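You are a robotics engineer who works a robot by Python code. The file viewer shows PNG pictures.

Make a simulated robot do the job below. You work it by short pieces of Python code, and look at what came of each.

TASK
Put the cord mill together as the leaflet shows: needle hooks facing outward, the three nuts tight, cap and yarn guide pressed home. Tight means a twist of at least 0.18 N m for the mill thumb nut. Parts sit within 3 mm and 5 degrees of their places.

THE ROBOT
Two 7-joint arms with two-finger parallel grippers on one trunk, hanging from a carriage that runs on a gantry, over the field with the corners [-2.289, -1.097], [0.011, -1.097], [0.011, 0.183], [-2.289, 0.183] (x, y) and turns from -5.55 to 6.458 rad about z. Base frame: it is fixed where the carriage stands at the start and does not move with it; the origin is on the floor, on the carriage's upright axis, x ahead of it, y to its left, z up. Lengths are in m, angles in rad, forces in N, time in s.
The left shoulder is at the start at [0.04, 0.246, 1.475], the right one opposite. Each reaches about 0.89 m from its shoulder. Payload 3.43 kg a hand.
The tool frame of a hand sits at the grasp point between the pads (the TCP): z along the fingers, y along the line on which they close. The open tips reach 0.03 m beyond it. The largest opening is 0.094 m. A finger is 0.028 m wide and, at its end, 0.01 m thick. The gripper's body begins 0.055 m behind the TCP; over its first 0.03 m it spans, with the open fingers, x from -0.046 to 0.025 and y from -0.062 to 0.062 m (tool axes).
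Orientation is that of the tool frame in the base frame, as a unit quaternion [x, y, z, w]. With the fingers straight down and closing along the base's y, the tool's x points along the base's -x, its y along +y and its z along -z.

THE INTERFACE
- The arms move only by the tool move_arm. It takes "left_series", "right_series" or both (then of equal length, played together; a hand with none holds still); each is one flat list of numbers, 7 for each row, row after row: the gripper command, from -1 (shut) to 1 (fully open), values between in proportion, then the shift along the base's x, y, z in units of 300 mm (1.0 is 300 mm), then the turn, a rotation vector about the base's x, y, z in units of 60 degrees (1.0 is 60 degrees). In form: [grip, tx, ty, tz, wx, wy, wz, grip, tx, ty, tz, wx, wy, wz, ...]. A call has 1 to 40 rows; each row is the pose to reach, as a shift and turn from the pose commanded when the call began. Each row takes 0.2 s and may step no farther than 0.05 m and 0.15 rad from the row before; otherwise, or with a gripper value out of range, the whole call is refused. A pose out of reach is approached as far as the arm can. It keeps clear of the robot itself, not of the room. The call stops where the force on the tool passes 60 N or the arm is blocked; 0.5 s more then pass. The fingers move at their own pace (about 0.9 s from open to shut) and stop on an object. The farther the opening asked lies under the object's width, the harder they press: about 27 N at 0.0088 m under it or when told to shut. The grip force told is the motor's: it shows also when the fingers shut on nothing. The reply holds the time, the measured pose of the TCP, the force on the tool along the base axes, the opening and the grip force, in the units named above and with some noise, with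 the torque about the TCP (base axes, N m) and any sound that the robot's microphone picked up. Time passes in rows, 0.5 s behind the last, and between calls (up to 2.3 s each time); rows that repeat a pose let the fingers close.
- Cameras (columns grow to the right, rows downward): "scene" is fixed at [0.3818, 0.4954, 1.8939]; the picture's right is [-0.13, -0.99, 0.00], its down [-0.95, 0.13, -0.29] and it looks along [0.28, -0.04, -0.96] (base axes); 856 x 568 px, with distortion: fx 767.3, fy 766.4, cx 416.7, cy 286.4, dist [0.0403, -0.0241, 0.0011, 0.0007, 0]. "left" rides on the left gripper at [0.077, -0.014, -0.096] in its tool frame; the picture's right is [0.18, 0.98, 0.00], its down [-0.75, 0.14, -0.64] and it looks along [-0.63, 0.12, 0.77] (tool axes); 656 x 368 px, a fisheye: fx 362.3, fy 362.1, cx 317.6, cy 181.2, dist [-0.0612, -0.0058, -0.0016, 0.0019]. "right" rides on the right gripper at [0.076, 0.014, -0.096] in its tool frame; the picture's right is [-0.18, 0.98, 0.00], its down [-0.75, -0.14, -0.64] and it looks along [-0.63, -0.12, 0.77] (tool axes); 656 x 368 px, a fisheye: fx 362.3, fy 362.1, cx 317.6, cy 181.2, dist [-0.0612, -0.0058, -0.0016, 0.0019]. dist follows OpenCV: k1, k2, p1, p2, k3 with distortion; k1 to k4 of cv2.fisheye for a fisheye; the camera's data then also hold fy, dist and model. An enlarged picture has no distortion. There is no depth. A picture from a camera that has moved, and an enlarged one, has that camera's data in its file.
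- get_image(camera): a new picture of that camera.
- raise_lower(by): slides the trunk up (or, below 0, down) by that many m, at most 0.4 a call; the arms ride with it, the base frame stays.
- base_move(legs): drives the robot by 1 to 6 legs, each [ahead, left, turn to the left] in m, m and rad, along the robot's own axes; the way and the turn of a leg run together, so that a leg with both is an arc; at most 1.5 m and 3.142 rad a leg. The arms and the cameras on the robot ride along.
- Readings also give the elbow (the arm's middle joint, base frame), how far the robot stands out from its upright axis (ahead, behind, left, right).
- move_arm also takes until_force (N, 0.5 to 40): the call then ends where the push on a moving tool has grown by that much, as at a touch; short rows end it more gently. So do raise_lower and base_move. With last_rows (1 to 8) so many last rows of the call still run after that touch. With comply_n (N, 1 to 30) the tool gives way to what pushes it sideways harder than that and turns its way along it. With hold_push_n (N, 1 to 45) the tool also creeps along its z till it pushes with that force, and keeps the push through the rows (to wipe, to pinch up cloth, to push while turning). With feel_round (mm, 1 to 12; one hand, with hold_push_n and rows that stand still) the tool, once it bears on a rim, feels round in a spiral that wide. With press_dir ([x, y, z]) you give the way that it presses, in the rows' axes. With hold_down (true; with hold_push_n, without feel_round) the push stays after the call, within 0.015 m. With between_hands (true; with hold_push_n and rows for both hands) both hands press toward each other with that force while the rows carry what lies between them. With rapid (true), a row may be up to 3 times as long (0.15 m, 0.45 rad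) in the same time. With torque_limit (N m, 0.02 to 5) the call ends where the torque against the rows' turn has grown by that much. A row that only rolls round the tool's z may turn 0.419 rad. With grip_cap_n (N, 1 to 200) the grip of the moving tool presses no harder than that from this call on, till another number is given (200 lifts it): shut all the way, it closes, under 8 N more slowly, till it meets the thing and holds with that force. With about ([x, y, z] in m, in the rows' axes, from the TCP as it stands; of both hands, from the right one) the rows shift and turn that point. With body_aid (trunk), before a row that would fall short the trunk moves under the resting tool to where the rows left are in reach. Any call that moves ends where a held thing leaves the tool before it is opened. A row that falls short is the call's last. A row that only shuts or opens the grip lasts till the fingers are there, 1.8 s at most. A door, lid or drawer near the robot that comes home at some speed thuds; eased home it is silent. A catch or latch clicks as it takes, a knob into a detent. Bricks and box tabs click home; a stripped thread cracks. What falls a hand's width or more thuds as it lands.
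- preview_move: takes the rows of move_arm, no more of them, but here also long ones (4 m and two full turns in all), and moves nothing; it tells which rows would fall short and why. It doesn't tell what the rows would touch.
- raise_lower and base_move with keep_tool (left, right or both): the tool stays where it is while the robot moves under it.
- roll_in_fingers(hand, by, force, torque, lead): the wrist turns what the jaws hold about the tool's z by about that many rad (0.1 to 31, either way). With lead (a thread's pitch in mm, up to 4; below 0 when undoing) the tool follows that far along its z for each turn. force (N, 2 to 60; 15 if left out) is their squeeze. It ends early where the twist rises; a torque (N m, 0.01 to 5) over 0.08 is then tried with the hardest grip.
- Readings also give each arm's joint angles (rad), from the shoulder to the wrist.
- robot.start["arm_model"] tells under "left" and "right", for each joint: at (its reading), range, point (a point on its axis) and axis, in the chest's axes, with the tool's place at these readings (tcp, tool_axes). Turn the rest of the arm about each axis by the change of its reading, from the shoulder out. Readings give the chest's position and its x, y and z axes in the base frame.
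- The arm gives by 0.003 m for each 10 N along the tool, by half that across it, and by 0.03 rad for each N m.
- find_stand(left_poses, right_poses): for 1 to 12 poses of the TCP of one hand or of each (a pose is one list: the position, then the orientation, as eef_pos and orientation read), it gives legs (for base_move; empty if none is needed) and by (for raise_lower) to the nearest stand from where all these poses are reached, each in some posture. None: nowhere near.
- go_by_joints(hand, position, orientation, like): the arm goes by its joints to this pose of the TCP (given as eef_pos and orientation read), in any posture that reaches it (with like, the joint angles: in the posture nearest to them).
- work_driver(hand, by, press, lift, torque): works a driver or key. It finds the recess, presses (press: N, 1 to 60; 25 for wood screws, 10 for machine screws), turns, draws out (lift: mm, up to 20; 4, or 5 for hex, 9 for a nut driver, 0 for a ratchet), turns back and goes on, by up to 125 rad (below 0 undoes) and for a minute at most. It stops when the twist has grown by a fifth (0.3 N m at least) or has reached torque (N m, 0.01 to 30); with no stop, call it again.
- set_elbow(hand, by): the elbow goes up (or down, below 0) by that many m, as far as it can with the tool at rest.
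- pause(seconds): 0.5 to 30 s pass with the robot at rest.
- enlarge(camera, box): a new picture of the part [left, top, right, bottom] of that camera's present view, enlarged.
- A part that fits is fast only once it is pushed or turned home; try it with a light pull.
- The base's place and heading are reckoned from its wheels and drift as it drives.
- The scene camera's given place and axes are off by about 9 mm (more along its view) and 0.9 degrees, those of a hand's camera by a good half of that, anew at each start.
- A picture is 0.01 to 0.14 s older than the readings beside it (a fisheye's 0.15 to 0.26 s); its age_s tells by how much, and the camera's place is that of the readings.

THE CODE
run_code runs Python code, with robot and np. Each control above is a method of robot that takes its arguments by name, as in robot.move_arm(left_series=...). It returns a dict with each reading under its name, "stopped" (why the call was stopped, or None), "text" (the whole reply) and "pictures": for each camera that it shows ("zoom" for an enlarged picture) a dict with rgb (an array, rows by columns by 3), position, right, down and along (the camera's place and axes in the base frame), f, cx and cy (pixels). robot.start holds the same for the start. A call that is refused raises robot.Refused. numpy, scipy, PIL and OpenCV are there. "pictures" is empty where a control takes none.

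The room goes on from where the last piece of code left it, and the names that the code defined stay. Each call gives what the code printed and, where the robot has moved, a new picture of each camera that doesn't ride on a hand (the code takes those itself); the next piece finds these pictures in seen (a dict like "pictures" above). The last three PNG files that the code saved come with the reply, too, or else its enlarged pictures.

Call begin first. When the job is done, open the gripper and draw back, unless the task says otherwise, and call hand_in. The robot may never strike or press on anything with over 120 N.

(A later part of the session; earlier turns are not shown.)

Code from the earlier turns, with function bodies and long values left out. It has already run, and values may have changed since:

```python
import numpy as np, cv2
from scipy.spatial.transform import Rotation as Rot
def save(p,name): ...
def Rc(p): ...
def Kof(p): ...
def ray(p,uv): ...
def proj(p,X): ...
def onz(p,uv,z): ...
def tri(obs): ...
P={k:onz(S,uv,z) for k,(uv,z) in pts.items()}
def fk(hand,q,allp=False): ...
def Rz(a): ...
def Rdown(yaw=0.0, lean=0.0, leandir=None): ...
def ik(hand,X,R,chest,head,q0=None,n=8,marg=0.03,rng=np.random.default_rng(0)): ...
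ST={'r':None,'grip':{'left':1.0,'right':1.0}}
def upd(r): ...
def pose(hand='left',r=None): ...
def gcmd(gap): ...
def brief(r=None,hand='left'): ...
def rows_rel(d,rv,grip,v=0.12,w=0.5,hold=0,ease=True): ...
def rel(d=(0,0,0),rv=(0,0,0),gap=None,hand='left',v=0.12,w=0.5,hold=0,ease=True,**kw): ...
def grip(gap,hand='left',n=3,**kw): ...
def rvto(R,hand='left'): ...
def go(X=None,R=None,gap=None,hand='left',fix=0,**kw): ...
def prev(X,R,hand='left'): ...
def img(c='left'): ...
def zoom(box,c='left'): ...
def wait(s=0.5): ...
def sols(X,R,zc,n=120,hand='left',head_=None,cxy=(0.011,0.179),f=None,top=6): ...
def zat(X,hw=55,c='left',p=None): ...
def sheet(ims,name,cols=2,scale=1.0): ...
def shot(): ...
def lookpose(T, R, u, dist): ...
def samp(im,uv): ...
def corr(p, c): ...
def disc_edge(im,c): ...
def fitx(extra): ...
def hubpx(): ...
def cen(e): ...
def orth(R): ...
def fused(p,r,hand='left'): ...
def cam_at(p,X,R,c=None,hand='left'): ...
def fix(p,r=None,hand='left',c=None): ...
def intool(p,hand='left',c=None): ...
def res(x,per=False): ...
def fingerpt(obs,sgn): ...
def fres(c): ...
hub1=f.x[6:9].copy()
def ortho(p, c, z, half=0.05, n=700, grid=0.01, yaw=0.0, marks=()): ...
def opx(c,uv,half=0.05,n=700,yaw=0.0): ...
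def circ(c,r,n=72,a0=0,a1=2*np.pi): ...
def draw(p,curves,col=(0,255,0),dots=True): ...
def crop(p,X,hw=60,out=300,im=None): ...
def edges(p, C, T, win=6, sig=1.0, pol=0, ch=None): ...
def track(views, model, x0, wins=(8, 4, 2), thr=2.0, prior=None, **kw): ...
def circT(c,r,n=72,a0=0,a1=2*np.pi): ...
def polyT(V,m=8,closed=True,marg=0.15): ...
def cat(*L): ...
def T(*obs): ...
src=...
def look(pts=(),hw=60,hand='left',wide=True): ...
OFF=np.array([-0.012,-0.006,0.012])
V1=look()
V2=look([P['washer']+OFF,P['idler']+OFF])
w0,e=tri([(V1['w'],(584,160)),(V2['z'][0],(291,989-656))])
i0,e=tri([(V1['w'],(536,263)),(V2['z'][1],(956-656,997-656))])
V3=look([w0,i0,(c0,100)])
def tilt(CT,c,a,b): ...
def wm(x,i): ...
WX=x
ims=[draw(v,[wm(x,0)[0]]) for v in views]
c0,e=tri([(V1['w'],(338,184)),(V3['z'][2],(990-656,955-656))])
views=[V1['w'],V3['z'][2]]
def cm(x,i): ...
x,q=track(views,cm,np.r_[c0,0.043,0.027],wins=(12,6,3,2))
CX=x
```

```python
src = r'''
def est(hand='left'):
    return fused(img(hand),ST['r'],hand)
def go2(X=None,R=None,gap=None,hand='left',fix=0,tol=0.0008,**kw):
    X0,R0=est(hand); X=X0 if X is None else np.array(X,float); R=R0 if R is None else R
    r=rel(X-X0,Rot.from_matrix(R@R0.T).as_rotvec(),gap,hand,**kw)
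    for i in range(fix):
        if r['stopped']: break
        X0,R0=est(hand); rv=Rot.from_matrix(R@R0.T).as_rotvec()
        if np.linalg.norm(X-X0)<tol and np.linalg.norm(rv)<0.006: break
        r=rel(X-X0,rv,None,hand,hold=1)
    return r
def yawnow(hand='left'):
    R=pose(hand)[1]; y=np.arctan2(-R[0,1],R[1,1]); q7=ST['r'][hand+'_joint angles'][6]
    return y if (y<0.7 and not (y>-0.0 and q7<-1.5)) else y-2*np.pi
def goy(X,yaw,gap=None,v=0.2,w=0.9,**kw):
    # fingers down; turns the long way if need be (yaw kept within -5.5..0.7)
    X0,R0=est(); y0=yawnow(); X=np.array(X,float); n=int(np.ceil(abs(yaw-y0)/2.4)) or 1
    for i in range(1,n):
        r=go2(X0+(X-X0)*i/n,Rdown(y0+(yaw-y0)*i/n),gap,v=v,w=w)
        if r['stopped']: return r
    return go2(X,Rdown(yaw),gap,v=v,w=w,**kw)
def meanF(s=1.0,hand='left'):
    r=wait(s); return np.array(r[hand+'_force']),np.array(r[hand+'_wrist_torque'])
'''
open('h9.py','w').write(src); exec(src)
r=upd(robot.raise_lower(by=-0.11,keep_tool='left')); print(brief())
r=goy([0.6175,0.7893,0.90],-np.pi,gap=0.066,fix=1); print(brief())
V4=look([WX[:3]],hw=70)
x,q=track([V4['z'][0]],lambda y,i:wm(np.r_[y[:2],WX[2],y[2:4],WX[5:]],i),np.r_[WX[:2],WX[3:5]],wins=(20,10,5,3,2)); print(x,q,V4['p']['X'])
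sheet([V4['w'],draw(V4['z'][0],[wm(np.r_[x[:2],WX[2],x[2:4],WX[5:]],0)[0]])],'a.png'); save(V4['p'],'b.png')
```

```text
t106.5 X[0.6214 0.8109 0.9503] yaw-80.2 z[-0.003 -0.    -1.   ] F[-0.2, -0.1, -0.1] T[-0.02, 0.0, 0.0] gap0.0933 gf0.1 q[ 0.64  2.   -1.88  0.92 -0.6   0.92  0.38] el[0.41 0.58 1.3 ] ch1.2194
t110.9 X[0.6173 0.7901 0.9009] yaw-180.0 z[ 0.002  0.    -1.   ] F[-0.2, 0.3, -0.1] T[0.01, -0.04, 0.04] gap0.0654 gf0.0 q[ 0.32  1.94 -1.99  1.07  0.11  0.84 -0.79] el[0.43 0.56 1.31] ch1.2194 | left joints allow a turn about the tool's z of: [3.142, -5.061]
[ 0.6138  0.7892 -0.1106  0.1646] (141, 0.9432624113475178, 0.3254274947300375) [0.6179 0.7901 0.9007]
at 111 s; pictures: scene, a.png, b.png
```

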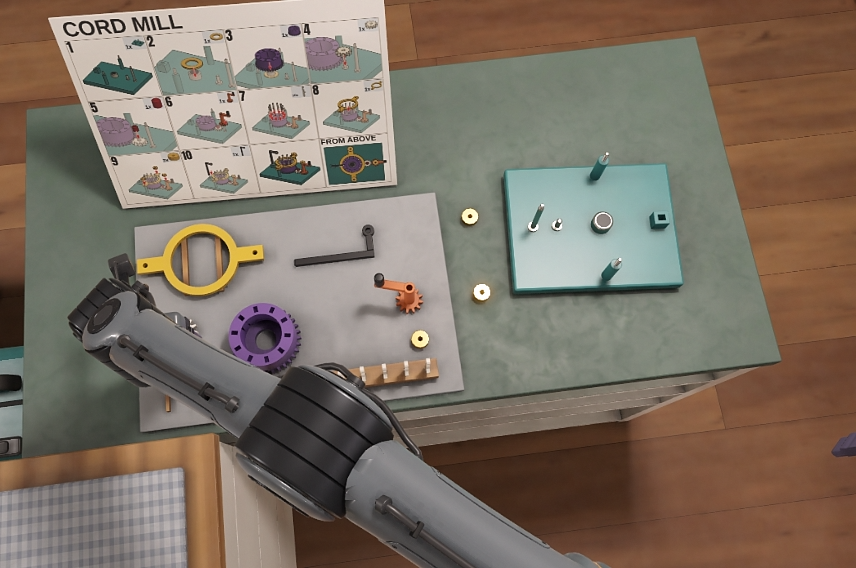

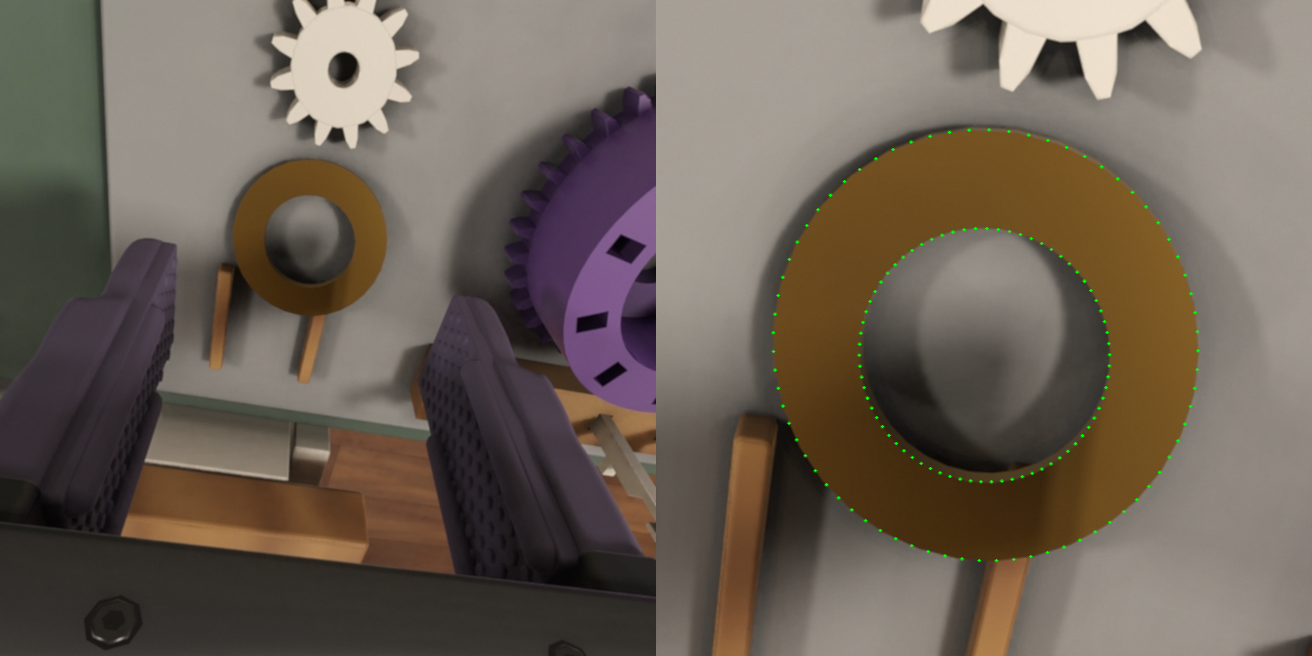

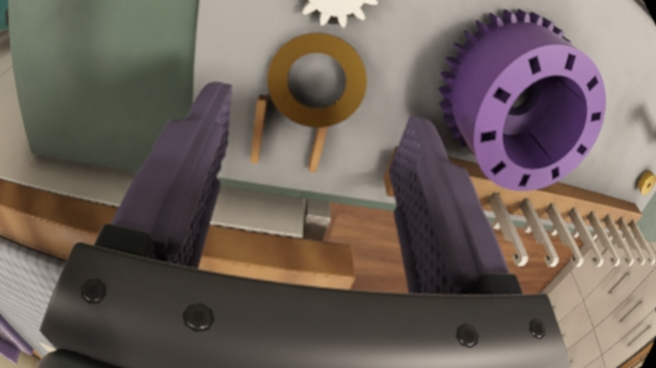

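```python
r=go2([0.6175,0.7892,0.852],Rdown(-np.pi),v=0.06,fix=1); print(brief())
F0=meanF(1)[0]; print(F0)
r=rel([0,0,-0.02],v=0.01,ease=False,until_force=3); print(brief())
print(meanF(1),est()[0])
V=look([WX[:3]],hw=90); sheet([V['w'],V['z'][0]],'a.png')
```

```text
t112.8 X[0.6183 0.7897 0.8518] yaw-180.0 z[ 0.002  0.    -1.   ] F[-0.5, 0.3, 0.6] T[0.02, -0.02, 0.0] gap0.0654 gf0.1 q[ 0.45  1.83 -2.13  0.99  0.15  0.81 -0.76] el[0.44 0.57 1.27] ch1.2194 | left joints allow a turn about the tool's z of: [2.967, -5.236]
[ 0.1 -0.5  1. ]
t116.1 X[0.6172 0.7897 0.8384] yaw179.8 z[ 0. -0. -1.] F[0.8, 0.5, 0.2] T[0.04, 0.01, 0.02] gap0.0654 gf0.0 q[ 0.5   1.8  -2.2   0.96  0.17  0.8  -0.74] el[0.44 0.57 1.25] ch1.2193 STOP:stopped in row 9 (left hand): the force on the tool changed by as much as was asked; the commanded pose now lies on the row's line, as far along as the tool got | left joints allow a turn about the tool's z of: [2.793, -5.236] / stopped in row 9 (left hand): the force on the tool changed by as much as was asked; the commanded pose now lies on the row's line, as far along as the tool got
(array([0.6, 0.8, 0.2]), array([-0.01,  0.01,  0.01])) [0.6177 0.7895 0.838 ]
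at 118 s; pictures: scene, a.png
```

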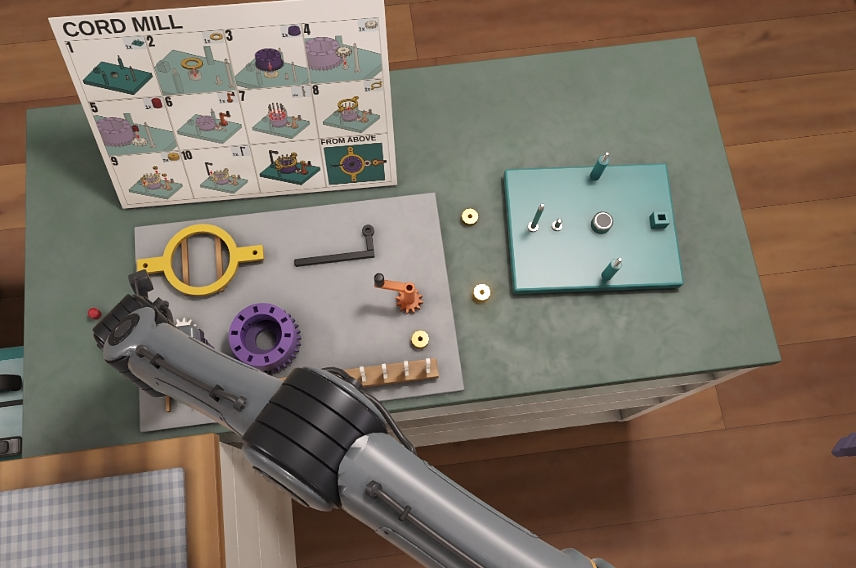

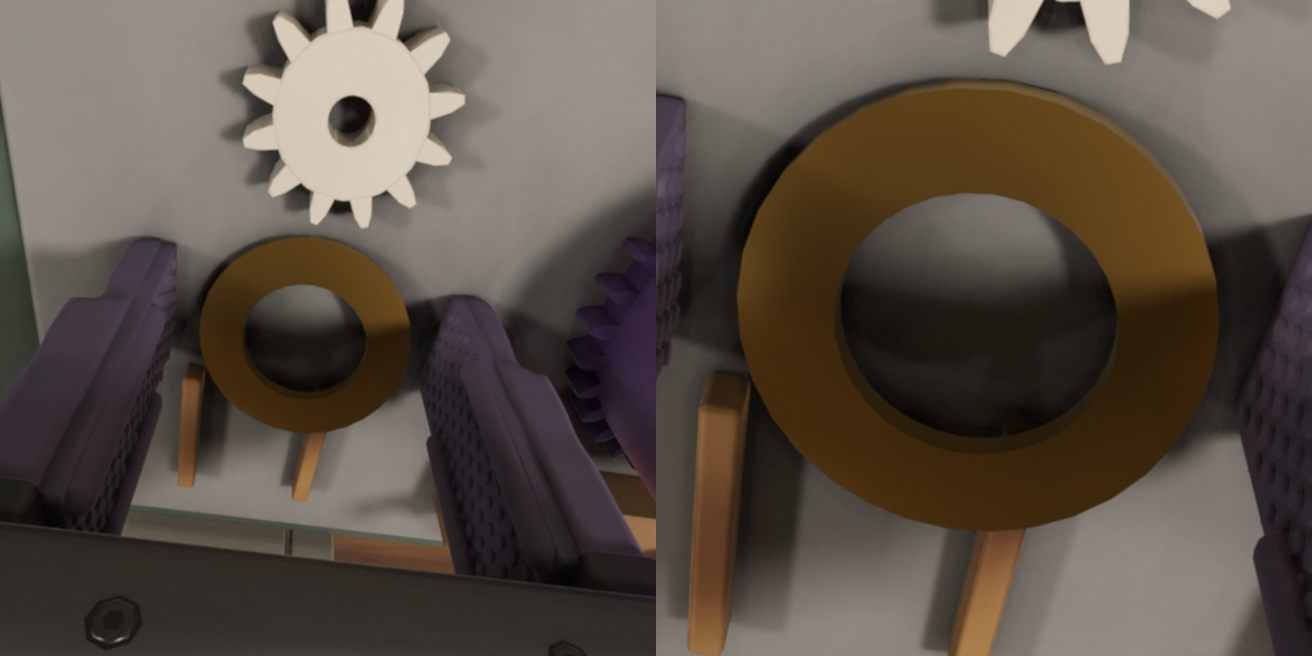

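```python
r=rel([0,0,0.0004]); 
r=grip(0.056); print(brief())
r=grip(0.0,n=6,grip_cap_n=10); print(brief())
Va=look([WX[:3]],hw=90)
r=rel([0,0,0.04],v=0.04); print(brief())
Vb=look([pose()[0]+[-0.003,0,-0.023]],hw=90); sheet([Va['z'][0],Vb['z'][0]],'a.png')
```

```text
t119.0 X[0.6187 0.7892 0.8377] yaw179.8 z[ 0. -0. -1.] F[0.5, 0.2, -0.5] T[0.01, 0.04, 0.02] gap0.0564 gf0.0 q[ 0.49  1.8  -2.19  0.97  0.17  0.8  -0.74] el[0.44 0.57 1.25] ch1.2194 | left joints allow a turn about the tool's z of: [2.793, -5.236]
t121.7 X[0.6186 0.7894 0.8378] yaw179.8 z[ 0. -0. -1.] F[0.4, 0.6, 0.6] T[0.01, 0.0, 0.05] gap0.0504 gf7.6 q[ 0.49  1.8  -2.19  0.97  0.17  0.8  -0.74] el[0.44 0.57 1.25] ch1.2194 | left joints allow a turn about the tool's z of: [2.793, -5.236]
t124.6 X[0.6173 0.7888 0.8788] yaw179.8 z[-0.002  0.004 -1.   ] F[0.3, 0.1, -0.5] T[0.01, 0.03, -0.02] gap0.0504 gf8.5 q[ 0.35  1.89 -2.03  1.05  0.12  0.82 -0.78] el[0.44 0.56 1.29] ch1.2194 | left joints allow a turn about the tool's z of: [2.967, -5.411]
at 125 s; pictures: scene, a.png
```

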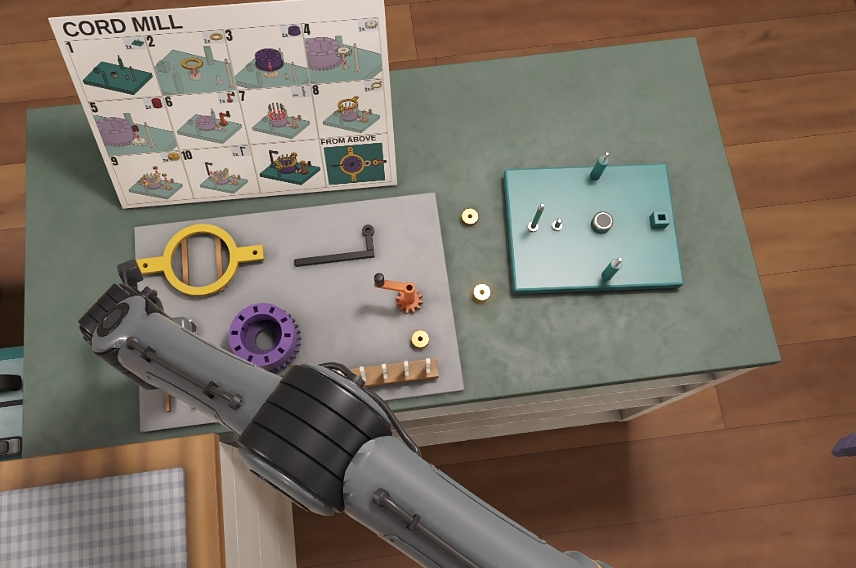

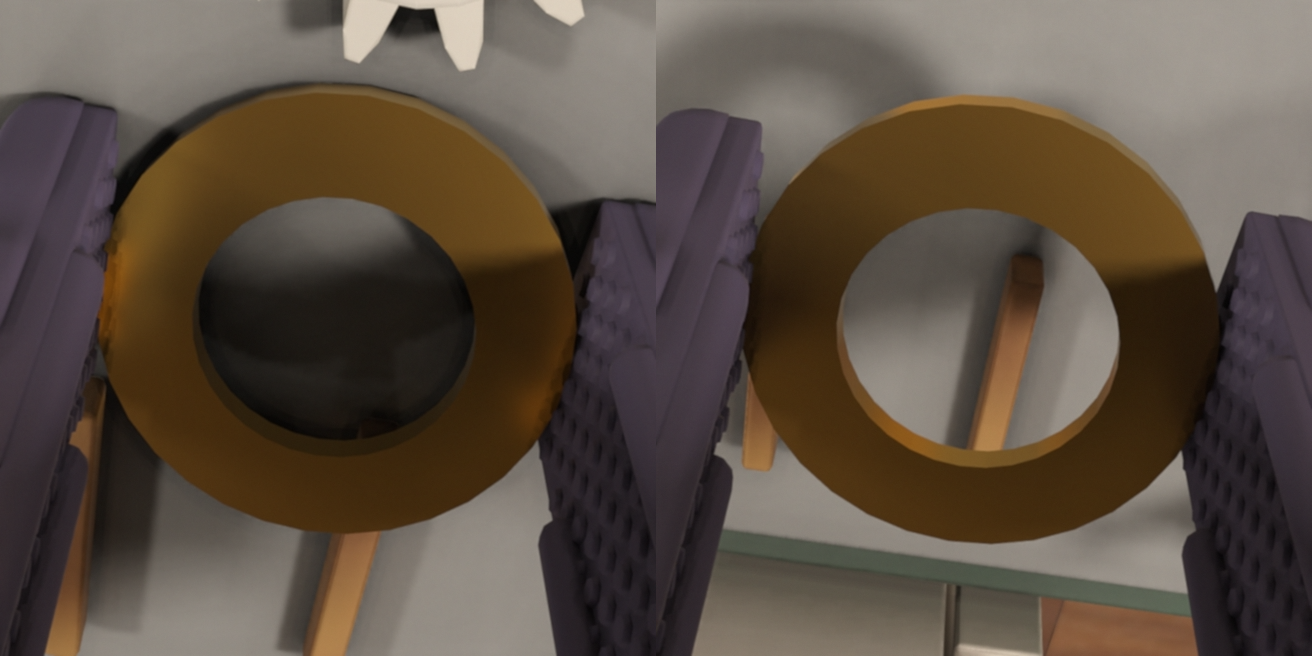

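```python
def washer_in_tool(p,x0):
    x,q=track([p],lambda y,i:wm(np.r_[y,WX[5:]],i),x0,wins=(15,8,4,2))
    n=Rot.from_rotvec([x[3],x[4],0]).apply([0,0,1]); return p['R'].T@(x[:3]-p['X']),p['R'].T@n,x,q
p=Vb['z'][0]
ct,nt,x,q=washer_in_tool(p,np.r_[p['X']+[-0.004,0,-0.0222],WX[3:5]]); print(ct,nt,x,q)
r=rel([0,0,0.11],v=0.1); print(brief())
r=go2([0.70,0.42,1.0],Rdown(-np.pi),v=0.15); print(brief())
r=upd(robot.raise_lower(by=0.07,keep_tool='left')); print(brief())
def level(R0,nt):
    n=R0@nt; ax=np.cross(n,[0,0,1]); return Rot.from_rotvec(ax/np.linalg.norm(ax)*np.arcsin(np.linalg.norm(ax))).as_matrix()@R0
Rw=level(Rdown(-np.pi+0.0),nt); print(Rw)
r=go2(hub1+[0,0,0.13]-Rw@ct,Rw,v=0.15); print(brief())
r=go2(hub1+[0,0,0.035]-Rw@ct,Rw,v=0.08,fix=1); print(brief())
V=look([(pose()[0]+Rw@ct,100)]); sheet([V['w'],V['z'][0]],'a.png')
```

```text
[-0.0034 -0.0005  0.0225] [ 0.1562 -0.1087 -0.9817] [ 0.6134  0.7895  0.8559 -0.1035  0.1603] (135, 0.9481481481481482, 0.5329887495569275)
t126.7 X[0.6178 0.7902 0.9897] yaw179.9 z[-0.004  0.002 -1.   ] F[0.0, 0.3, -0.6] T[0.0, -0.02, -0.03] gap0.0504 gf8.3 q[ 0.2   2.11 -1.87  1.15  0.1   0.95 -0.8 ] el[0.42 0.55 1.36] ch1.2194 | left joints allow a turn about the tool's z of: [3.142, -4.887]
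t129.5 X[0.7008 0.4205 0.999 ] yaw179.9 z[-0.002  0.    -1.   ] F[-0.2, 0.1, -0.3] T[0.03, 0.02, 0.01] gap0.0504 gf7.9 q[-0.19  2.4  -0.82  1.76 -0.4   0.64 -0.42] el[0.45 0.43 1.45] ch1.2199 | left joints allow a turn about the tool's z of: [2.793, -3.84]
t131.3 X[0.7004 0.4209 0.9986] yaw179.9 z[-0.002 -0.002 -1.   ] F[-0.3, -0.8, -0.9] T[0.0, 0.01, 0.04] gap0.0504 gf7.9 q[-0.3   2.25 -0.77  1.72 -0.38  0.51 -0.42] el[0.48 0.44 1.47] ch1.2901
[[ 0.9877  0.0086  0.1562]
 [-0.0086 -0.994   0.1087]
 [ 0.1562 -0.1087 -0.9817]]
t134.1 X[0.7469 0.1569 0.9963] yaw-179.0 z[ 0.157  0.11  -0.981] F[0.2, -0.3, -0.2] T[0.0, 0.03, 0.0] gap0.0504 gf8.1 q[-0.9   2.42  0.17  1.51 -0.78  0.36 -0.08] el[0.53 0.3  1.42] ch1.2898 | left joints allow a turn about the tool's z of: [2.967, -3.316]
t138.0 X[0.7487 0.1574 0.8986] yaw-179.8 z[ 0.155  0.101 -0.983] F[-0.1, 0.1, 0.2] T[0.03, 0.02, 0.0] gap0.0504 gf8.6 q[-1.16  2.47  0.14  1.4  -0.55  0.32  0.01] el[0.55 0.26 1.37] ch1.291 | left joints allow a turn about the tool's z of: [2.967, -2.967]
at 139 s; pictures: scene, a.png
```

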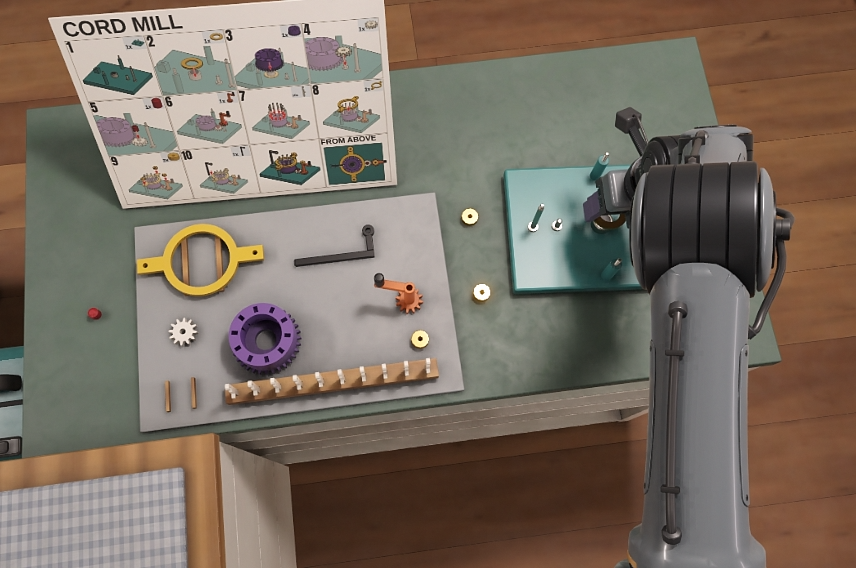

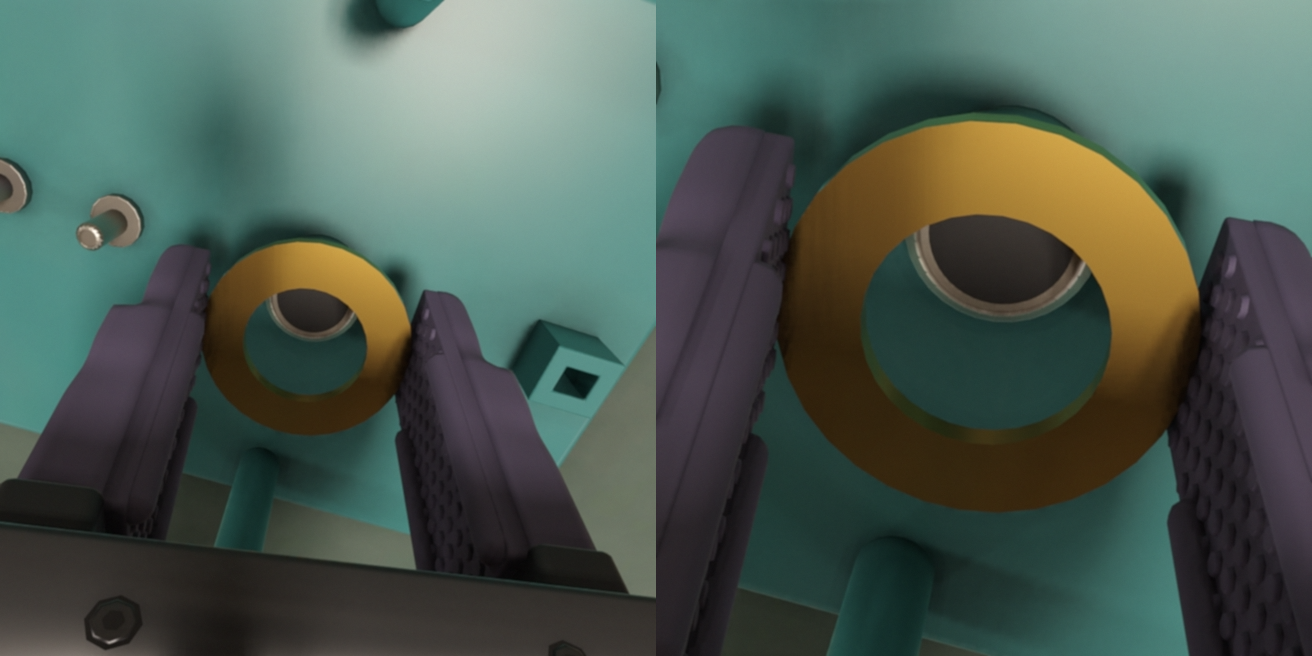

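```python
print(prev(pose()[0]+[0,0,-0.05],pose()[1]))
def hubfit(p,z=None):
    x,q=track([p],lambda y,i:circT([y[0],y[1],hub1[2]],0.01095),hub1[:2],wins=(12,6,3),ch=np.array([1.,0,0]),pol=POL); return x,q
p=V['z'][0]
ct2,nt2,x,q=washer_in_tool(p,np.r_[p['X']+p['R']@ct,0,0]); print(ct2,nt2,x,q)
for POL in (1,-1): print(hubfit(p))
save(draw(p,[circ(hub1,0.01095),wm(np.r_[x,WX[5:]],0)[0],circ([x[0],x[1],hub1[2]],0.0153)]),'a.png')
```

```text
left hand would fall short: row 1, 2 (row 1: joint 1, 2 at its end (1 is at the shoulder); short by 0.018 m and 0.0 rad; another posture of the arm reaches the last pose; with body_aid the robot looks for a place from which the rows are in reach)
[-0.0034 -0.0005  0.0225] [ 0.1567 -0.1109 -0.9814] [ 0.7492  0.1606  0.8756 -0.0079  0.0016] (138, 0.9565217391304348, 0.2609003485739976)
(array([0.7482, 0.1617]), (11, 0.5454545454545454, 0.7552359585495078))
(array([0.7495, 0.1609]), (36, 1.0, 0.02252363385660215))
at 139 s; pictures: scene, a.png
```

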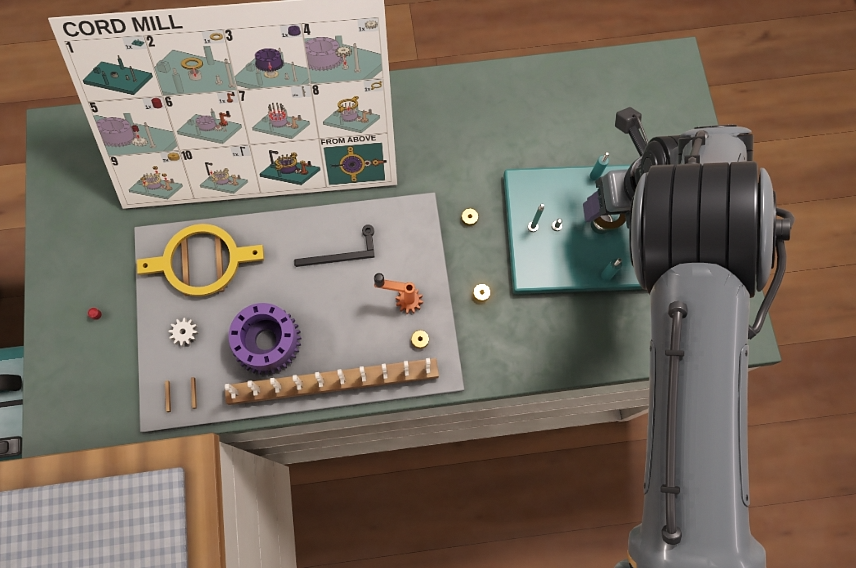

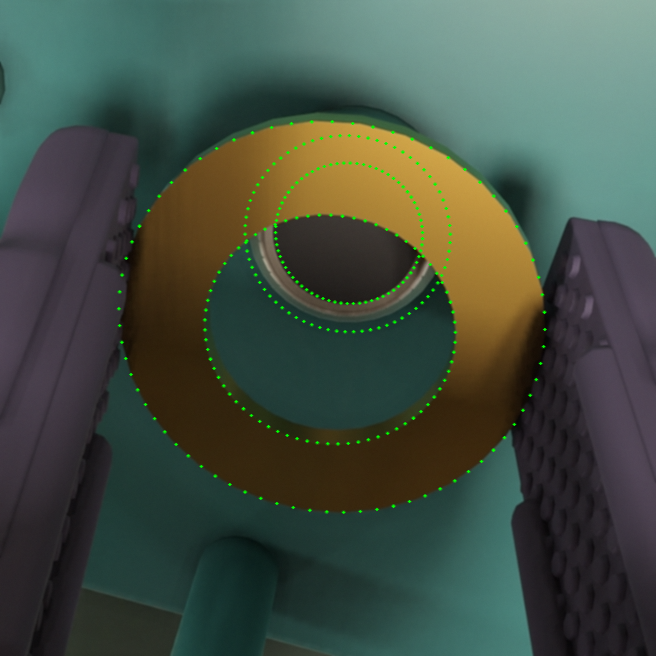

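```python
r=upd(robot.raise_lower(by=-0.025)); print(brief())
V=look([(pose()[0]+Rw@ct,100)],wide=False); p=V['z'][0]; POL=-1
print(washer_in_tool(p,np.r_[p['X']+p['R']@ct,0,0])[2:],hubfit(p))
r=upd(robot.raise_lower(by=-0.018,until_force=3)); print(brief())
V=look([(pose()[0]+Rw@ct,100)],wide=False); p2=V['z'][0]
print(washer_in_tool(p2,np.r_[p2['X']+p2['R']@ct,0,0])[2:],hubfit(p2), meanF())
sheet([p,p2],'a.png')
```

```text
t139.5 X[0.7493 0.1569 0.8742] yaw-179.8 z[ 0.155  0.101 -0.983] F[-0.8, -0.1, 0.2] T[-0.03, 0.0, -0.02] gap0.0504 gf8.3 q[-1.15  2.48  0.13  1.41 -0.54  0.32  0.02] el[0.55 0.26 1.35] ch1.2632
(array([ 0.7496,  0.16  ,  0.8512, -0.01  ,  0.0027]), (125, 0.968, 0.2877138070287962)) (array([0.7496, 0.1608]), (72, 1.0, 0.23054890913279108))
t141.8 X[0.7488 0.1577 0.8592] yaw-179.9 z[ 0.152  0.101 -0.983] F[0.5, 0.3, 1.8] T[-0.03, -0.01, -0.05] gap0.0504 gf7.8 q[-1.15  2.48  0.12  1.41 -0.54  0.33  0.02] el[0.54 0.26 1.33] ch1.2493 STOP:the force on the tool changed by as much as was asked; the commanded pose is now the measured one | stopped: the force on the tool changed by as much as was asked; the commanded pose is now the measured one
(array([ 0.749 ,  0.1605,  0.8364, -0.0099, -0.0027]), (118, 0.8898305084745762, 0.2721559660215507)) (array([0.7495, 0.1608]), (72, 1.0, 0.25899287350106326)) (array([ 0.6, -0.2,  1.2]), array([ 0.  , -0.04,  0.02]))
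at 143 s; pictures: scene, a.png
```

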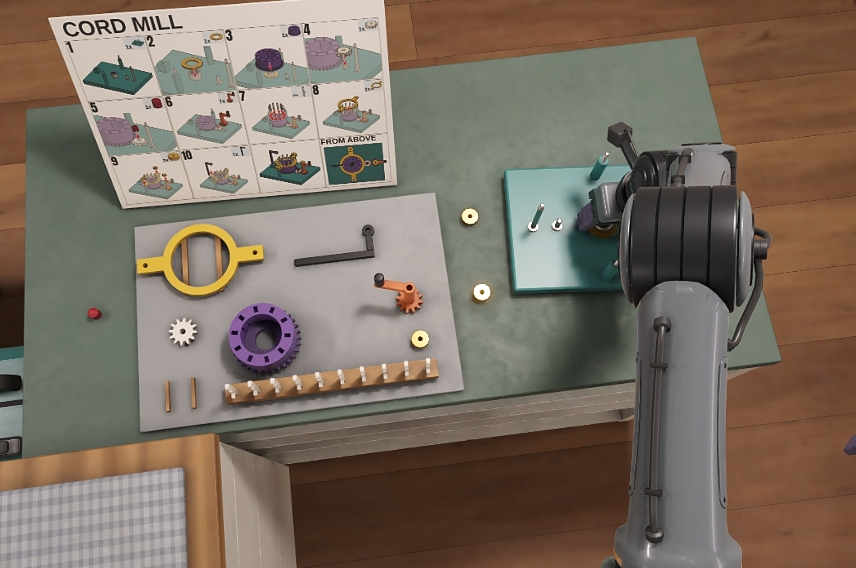

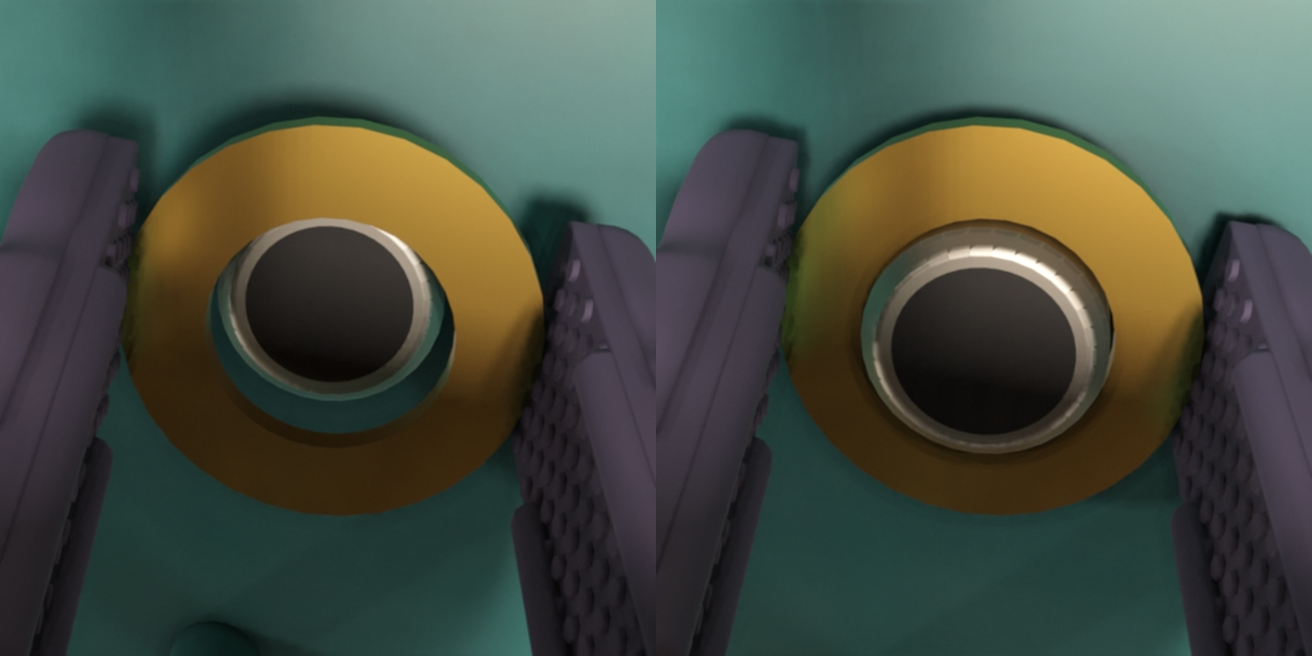

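```python
r=upd(robot.raise_lower(by=0.001))
r=grip(0.062,n=4,grip_cap_n=200); print(brief())
r=upd(robot.raise_lower(by=0.09)); print(brief())
V=look([(hub1,70)]); p=V['z'][0]
x,q=track([p],lambda y,i:tilt(circT(y[:3],0.026),y[:3],y[3],y[4]),np.r_[hub1[:2],0.827,0,0],wins=(15,8,4,2)); print(x,q)
sheet([V['w'],draw(p,[circ(x[:3],0.026)])],'a.png')
```

```text
t145.2 X[0.7494 0.1575 0.8603] yaw-179.9 z[ 0.152  0.101 -0.983] F[0.1, 0.3, 0.1] T[0.01, 0.0, 0.01] gap0.0622 gf0.2 q[-1.16  2.48  0.12  1.41 -0.53  0.33  0.02] el[0.55 0.25 1.33] ch1.251 | left joints allow a turn about the tool's z of: [2.967, -2.967]
t146.9 X[0.7499 0.1568 0.9498] yaw-179.9 z[ 0.152  0.101 -0.983] F[0.4, -0.7, -0.1] T[0.04, -0.03, 0.01] gap0.0622 gf0.1 q[-1.15  2.48  0.12  1.41 -0.53  0.33  0.02] el[0.55 0.26 1.42] ch1.3413
[ 0.7495  0.1604  0.8257 -0.0026  0.0044] (72, 1.0, 0.2351168407718098)
at 147 s; pictures: scene, a.png
```

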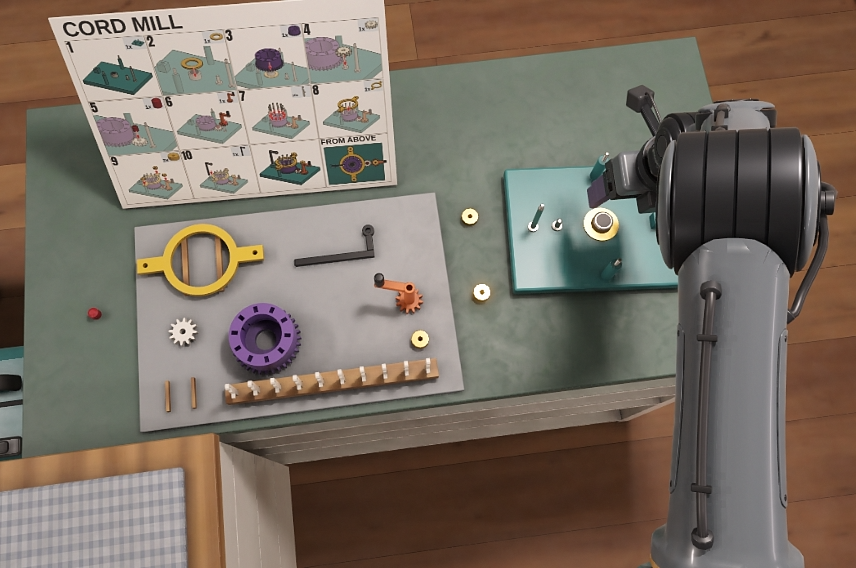

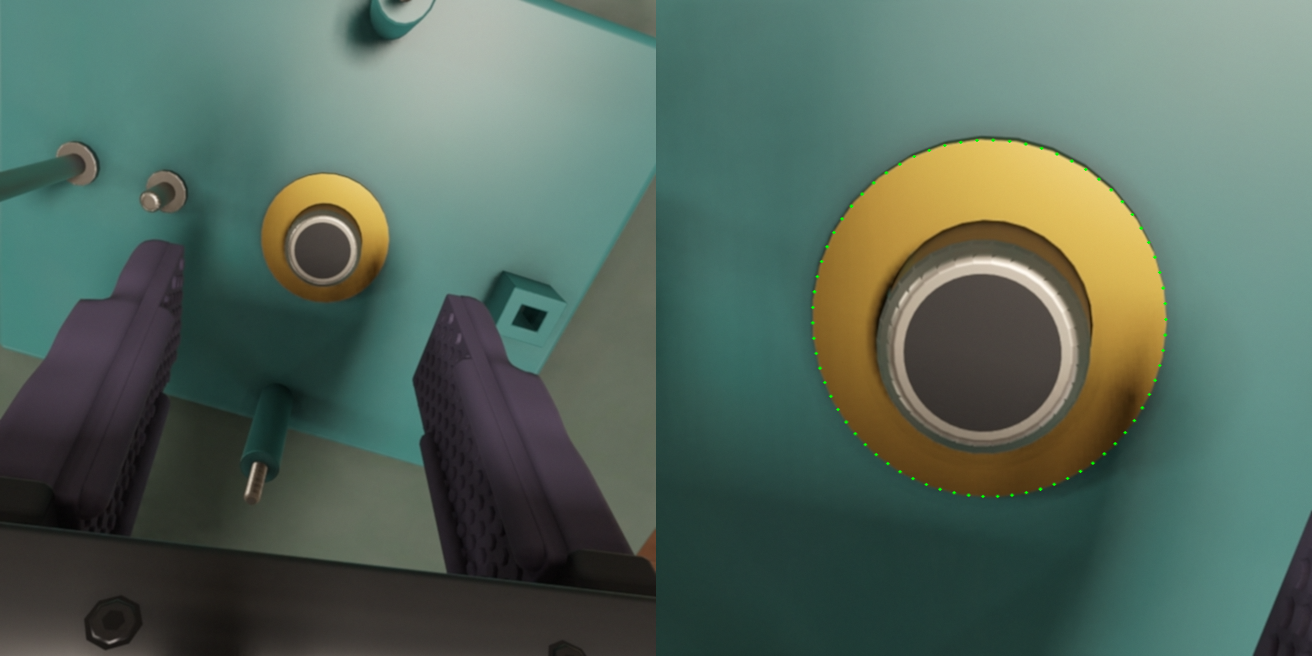

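```python
r=grip(0.094)
r=upd(robot.raise_lower(by=0.09)); print(brief())
r=go2([0.66,0.3,1.08],Rdown(-np.pi),v=0.15); print(brief())
zc=r['chest position'][2]
rows=sols([0.66,0.3,1.08],Rdown(-np.pi),zc,n=80,f=lambda q:q[2]>1.2 and q[5]>-1,top=4)
for X in ([0.565,0.716,0.9],[0.638,0.6725,0.86],[0.565,0.45,0.9],[0.75,0.16,0.88]):
    print(X); sols(X,Rdown(-np.pi),1.29,n=80,f=lambda q:q[2]>1.2 and q[5]>-1,top=2)
```

```text
t150.2 X[0.749  0.1576 1.0402] yaw-179.9 z[ 0.152  0.101 -0.983] F[-0.2, 0.9, 0.4] T[-0.02, 0.0, 0.03] gap0.0939 gf0.0 q[-1.16  2.48  0.13  1.4  -0.53  0.33  0.02] el[0.55 0.26 1.51] ch1.4324
t151.8 X[0.658  0.2995 1.081 ] yaw179.8 z[ 0.006  0.004 -1.   ] F[0.9, -0.4, -0.2] T[0.0, 0.0, -0.06] gap0.0939 gf0.0 q[-0.51  2.11 -0.31  1.85 -0.63  0.24 -0.27] el[0.51 0.43 1.56] ch1.4315 | left joints allow a turn about the tool's z of: [2.967, -3.491]
    0.43 [1.87 0.17 2.13 1.81 0.91 0.16 0.46] [0.497 0.132 1.514]
    0.3 [2.02 0.27 2.27 1.83 0.68 0.23 0.36] [0.504 0.168 1.553]
    0.23 [ 1.63  0.06  1.89  1.76  1.24 -0.    0.6 ] [0.484 0.097 1.441]
    0.2 [2.13 0.36 2.37 1.85 0.49 0.28 0.27] [0.509 0.203 1.576]
[0.565, 0.716, 0.9]
    0.67 [ 2.26  1.24  1.72  1.37  0.8   0.35 -0.32] [0.511 0.484 1.338]
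    0.61 [ 2.14  1.24  1.77  1.36  0.86  0.32 -0.28] [0.516 0.479 1.329]
[0.638, 0.6725, 0.86]
    0.55 [ 2.42  1.29  1.97  1.25  0.39  0.51 -0.42] [0.505 0.496 1.332]
    0.51 [ 2.46  1.29  1.95  1.25  0.36  0.51 -0.44] [0.503 0.498 1.333]
[0.565, 0.45, 0.9]
    0.49 [ 1.79  0.48  2.08  1.99  0.93 -0.05  0.  ] [0.546 0.223 1.339]
    0.4 [ 1.67  0.43  2.03  1.98  1.07 -0.1   0.05] [0.543 0.203 1.307]
[0.75, 0.16, 0.88]
    0.37 [1.61 0.15 2.19 1.17 1.   0.27 1.03] [0.499 0.116 1.285]
    0.34 [1.63 0.16 2.22 1.17 0.97 0.29 1.01] [0.5   0.118 1.29 ]
at 152 s; pictures: scene
```

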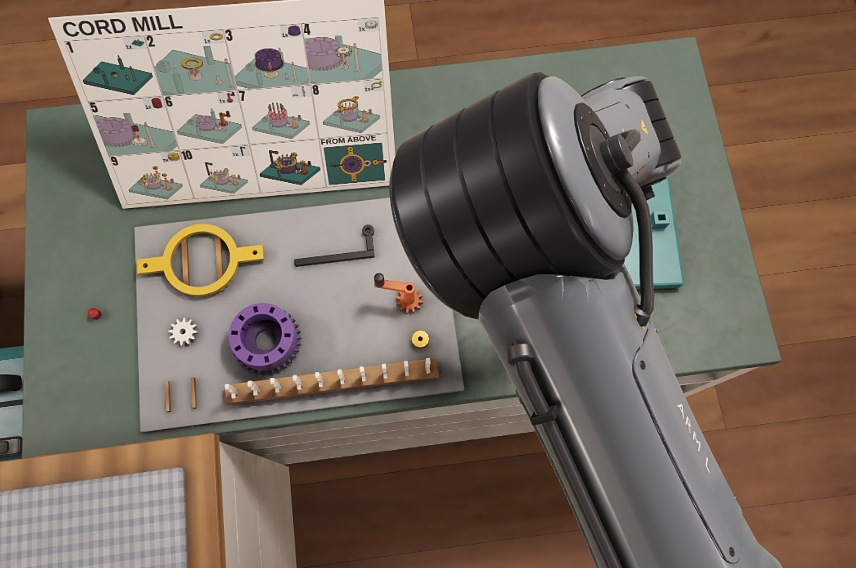

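```python
try:
    r=upd(robot.go_by_joints(hand='left',position=[0.66,0.3,1.08],orientation=list(Rot.from_matrix(Rdown(-np.pi)).as_quat()),like=[1.87,0.17,2.13,1.81,0.91,0.16,0.46])); print(brief())
except robot.Refused as e: print('refused',e)
```

```text
refused it found no way there; nothing moved
at 152 s; pictures: scene
```

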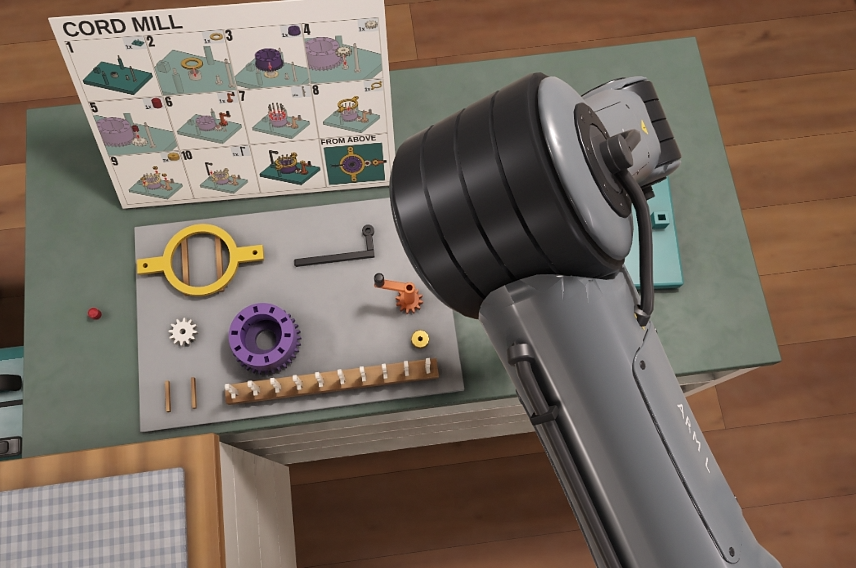

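```python
r=go2([0.62,0.62,1.06],Rdown(-np.pi),v=0.2); print(brief())
r=upd(robot.set_elbow(hand='left',by=-0.08)); print(brief())
r=upd(robot.raise_lower(by=-0.09)); print(brief())
r=go2([0.665,0.6725,0.97],Rdown(-np.pi),v=0.15); print(brief())
C1=look([(CX[:3]-[0,0,0.015],105)])
sheet([C1['w'],C1['z'][0]],'a.png')
```

```text
t154.3 X[0.6218 0.6196 1.0587] yaw-179.8 z[-0.002 -0.    -1.   ] F[-1.1, 0.3, 0.1] T[-0.01, 0.01, 0.01] gap0.0939 gf0.0 q[-0.11  2.04 -1.42  1.58 -0.04  0.46 -0.67] el[0.47 0.51 1.56] ch1.4324 | left joints allow a turn about the tool's z of: [2.793, -4.189]
t156.7 X[0.6227 0.6193 1.0572] yaw-179.8 z[-0.002  0.002 -1.   ] F[-0.4, -0.6, -0.2] T[-0.03, -0.01, 0.0] gap0.0939 gf0.0 q[ 1.11  2.04 -1.83  1.48 -0.91  0.25 -1.22] el[0.38 0.61 1.49] ch1.4362
t158.4 X[0.6222 0.6208 0.9683] yaw-179.8 z[-0.     0.002 -1.   ] F[0.5, 0.5, 0.3] T[-0.01, 0.01, 0.01] gap0.0939 gf0.1 q[ 1.11  2.04 -1.82  1.49 -0.92  0.25 -1.22] el[0.38 0.61 1.39] ch1.3436
t159.4 X[0.6638 0.6718 0.9685] yaw-179.8 z[-0.002 -0.    -1.   ] F[-0.4, 0.4, 0.5] T[0.01, -0.01, 0.03] gap0.0939 gf0.1 q[ 1.04  1.9  -1.84  1.15 -0.9   0.45 -1.34] el[0.42 0.59 1.37] ch1.3436 | left joints allow a turn about the tool's z of: [2.967, -4.712]
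at 160 s; pictures: scene, a.png
```

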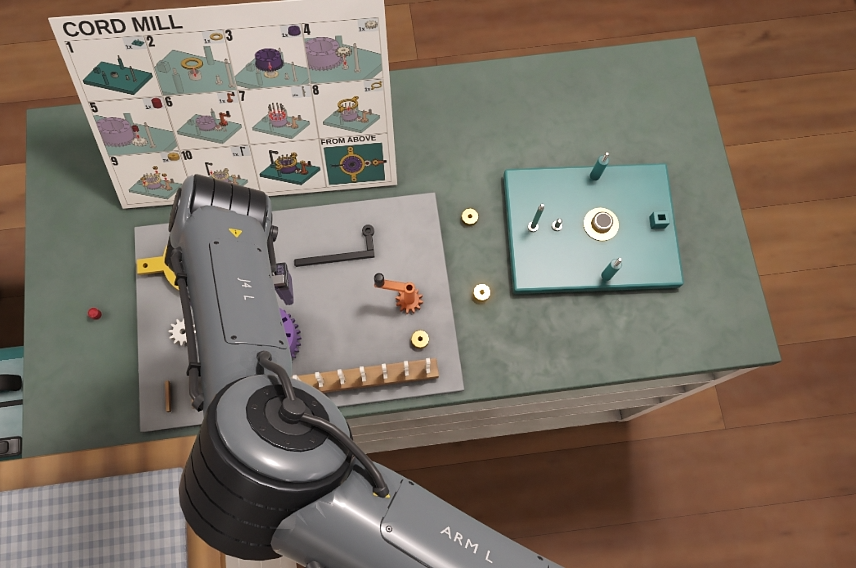

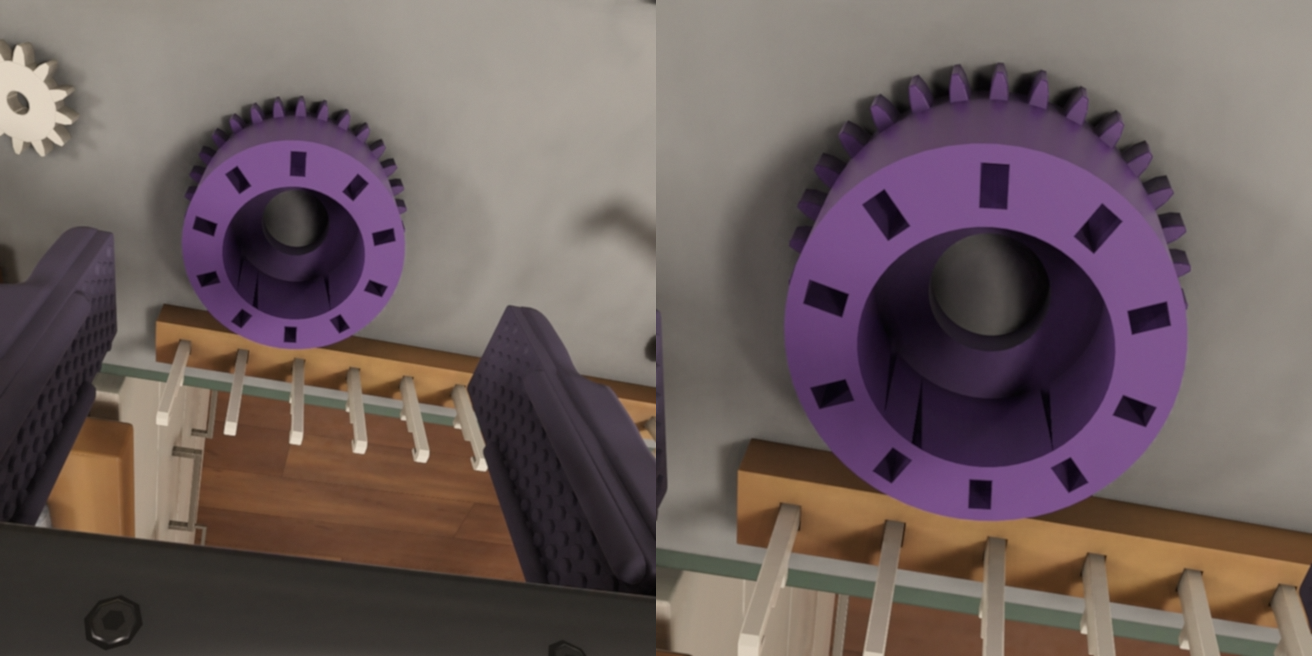

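```python
src = r'''
def slots_model(c,ph,rs,a,b,ks=range(10),m=4):
    L=[]
    for k in ks:
        R=Rz(ph+k*np.pi/5); V=np.array([[rs-a/2,-b/2,0],[rs+a/2,-b/2,0],[rs+a/2,b/2,0],[rs-a/2,b/2,0]])@R.T+c
        L.append(polyT(V,m,marg=0.22))
    return cat(*L)
'''
open('h10.py','w').write(src); exec(src)
p=C1['z'][0]
s0=onz(p,(994-656,186),CX[2]); ph=np.arctan2(*(s0-CX[:3])[[1,0]]); print(s0,ph,np.linalg.norm(s0-CX[:3]))
def cm2(x,i): return cat(circT(x[:3],x[3]),circT(x[:3],x[4]),slots_model(x[:3],x[5],x[6],x[7],x[8]))
x,q=track([p,V3['z'][2],V1['w']],cm2,np.r_[CX,ph,0.037,0.009,0.006],wins=(8,4,3,2)); print(x,q); CY=x
x1,q=track([p],lambda y,i:cm2(np.r_[y[:2],CY[2],y[2:]],0),np.r_[CY[:2],CY[3:]],wins=(6,3,2)); print(x1,q)
cc=np.r_[x1[:2],CY[2]]
save(draw(p,[cm2(np.r_[cc,x1[2:]],0)[0]]),'a.png')
ms=[cc+0.051*np.array([np.cos(a),np.sin(a),0]) for a in x1[4]+np.arange(32)*np.pi/16]
save(ortho(p,cc,0.8175,half=0.06,n=900,grid=0,marks=ms),'b.png')
print('needle top',tri([(C1['w'],(163,417)),(V2['w'],(852-656,55))]))
```

```text
[0.6754 0.6778 0.8525] 0.1412682987310889 0.0373890557513281
[0.6388 0.6729 0.8527 0.0449 0.0289 0.1309 0.0369 0.0086 0.0056] (840, 0.7321428571428571, 0.44540871582075126)
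[0.6388 0.673  0.0449 0.0289 0.131  0.0369 0.0086 0.0056] (301, 0.9966777408637874, 0.024726305329817556)
needle top (array([0.5654, 0.7191, 0.8786]), [0.7, 0.7])
at 160 s; pictures: a.png, b.png
```

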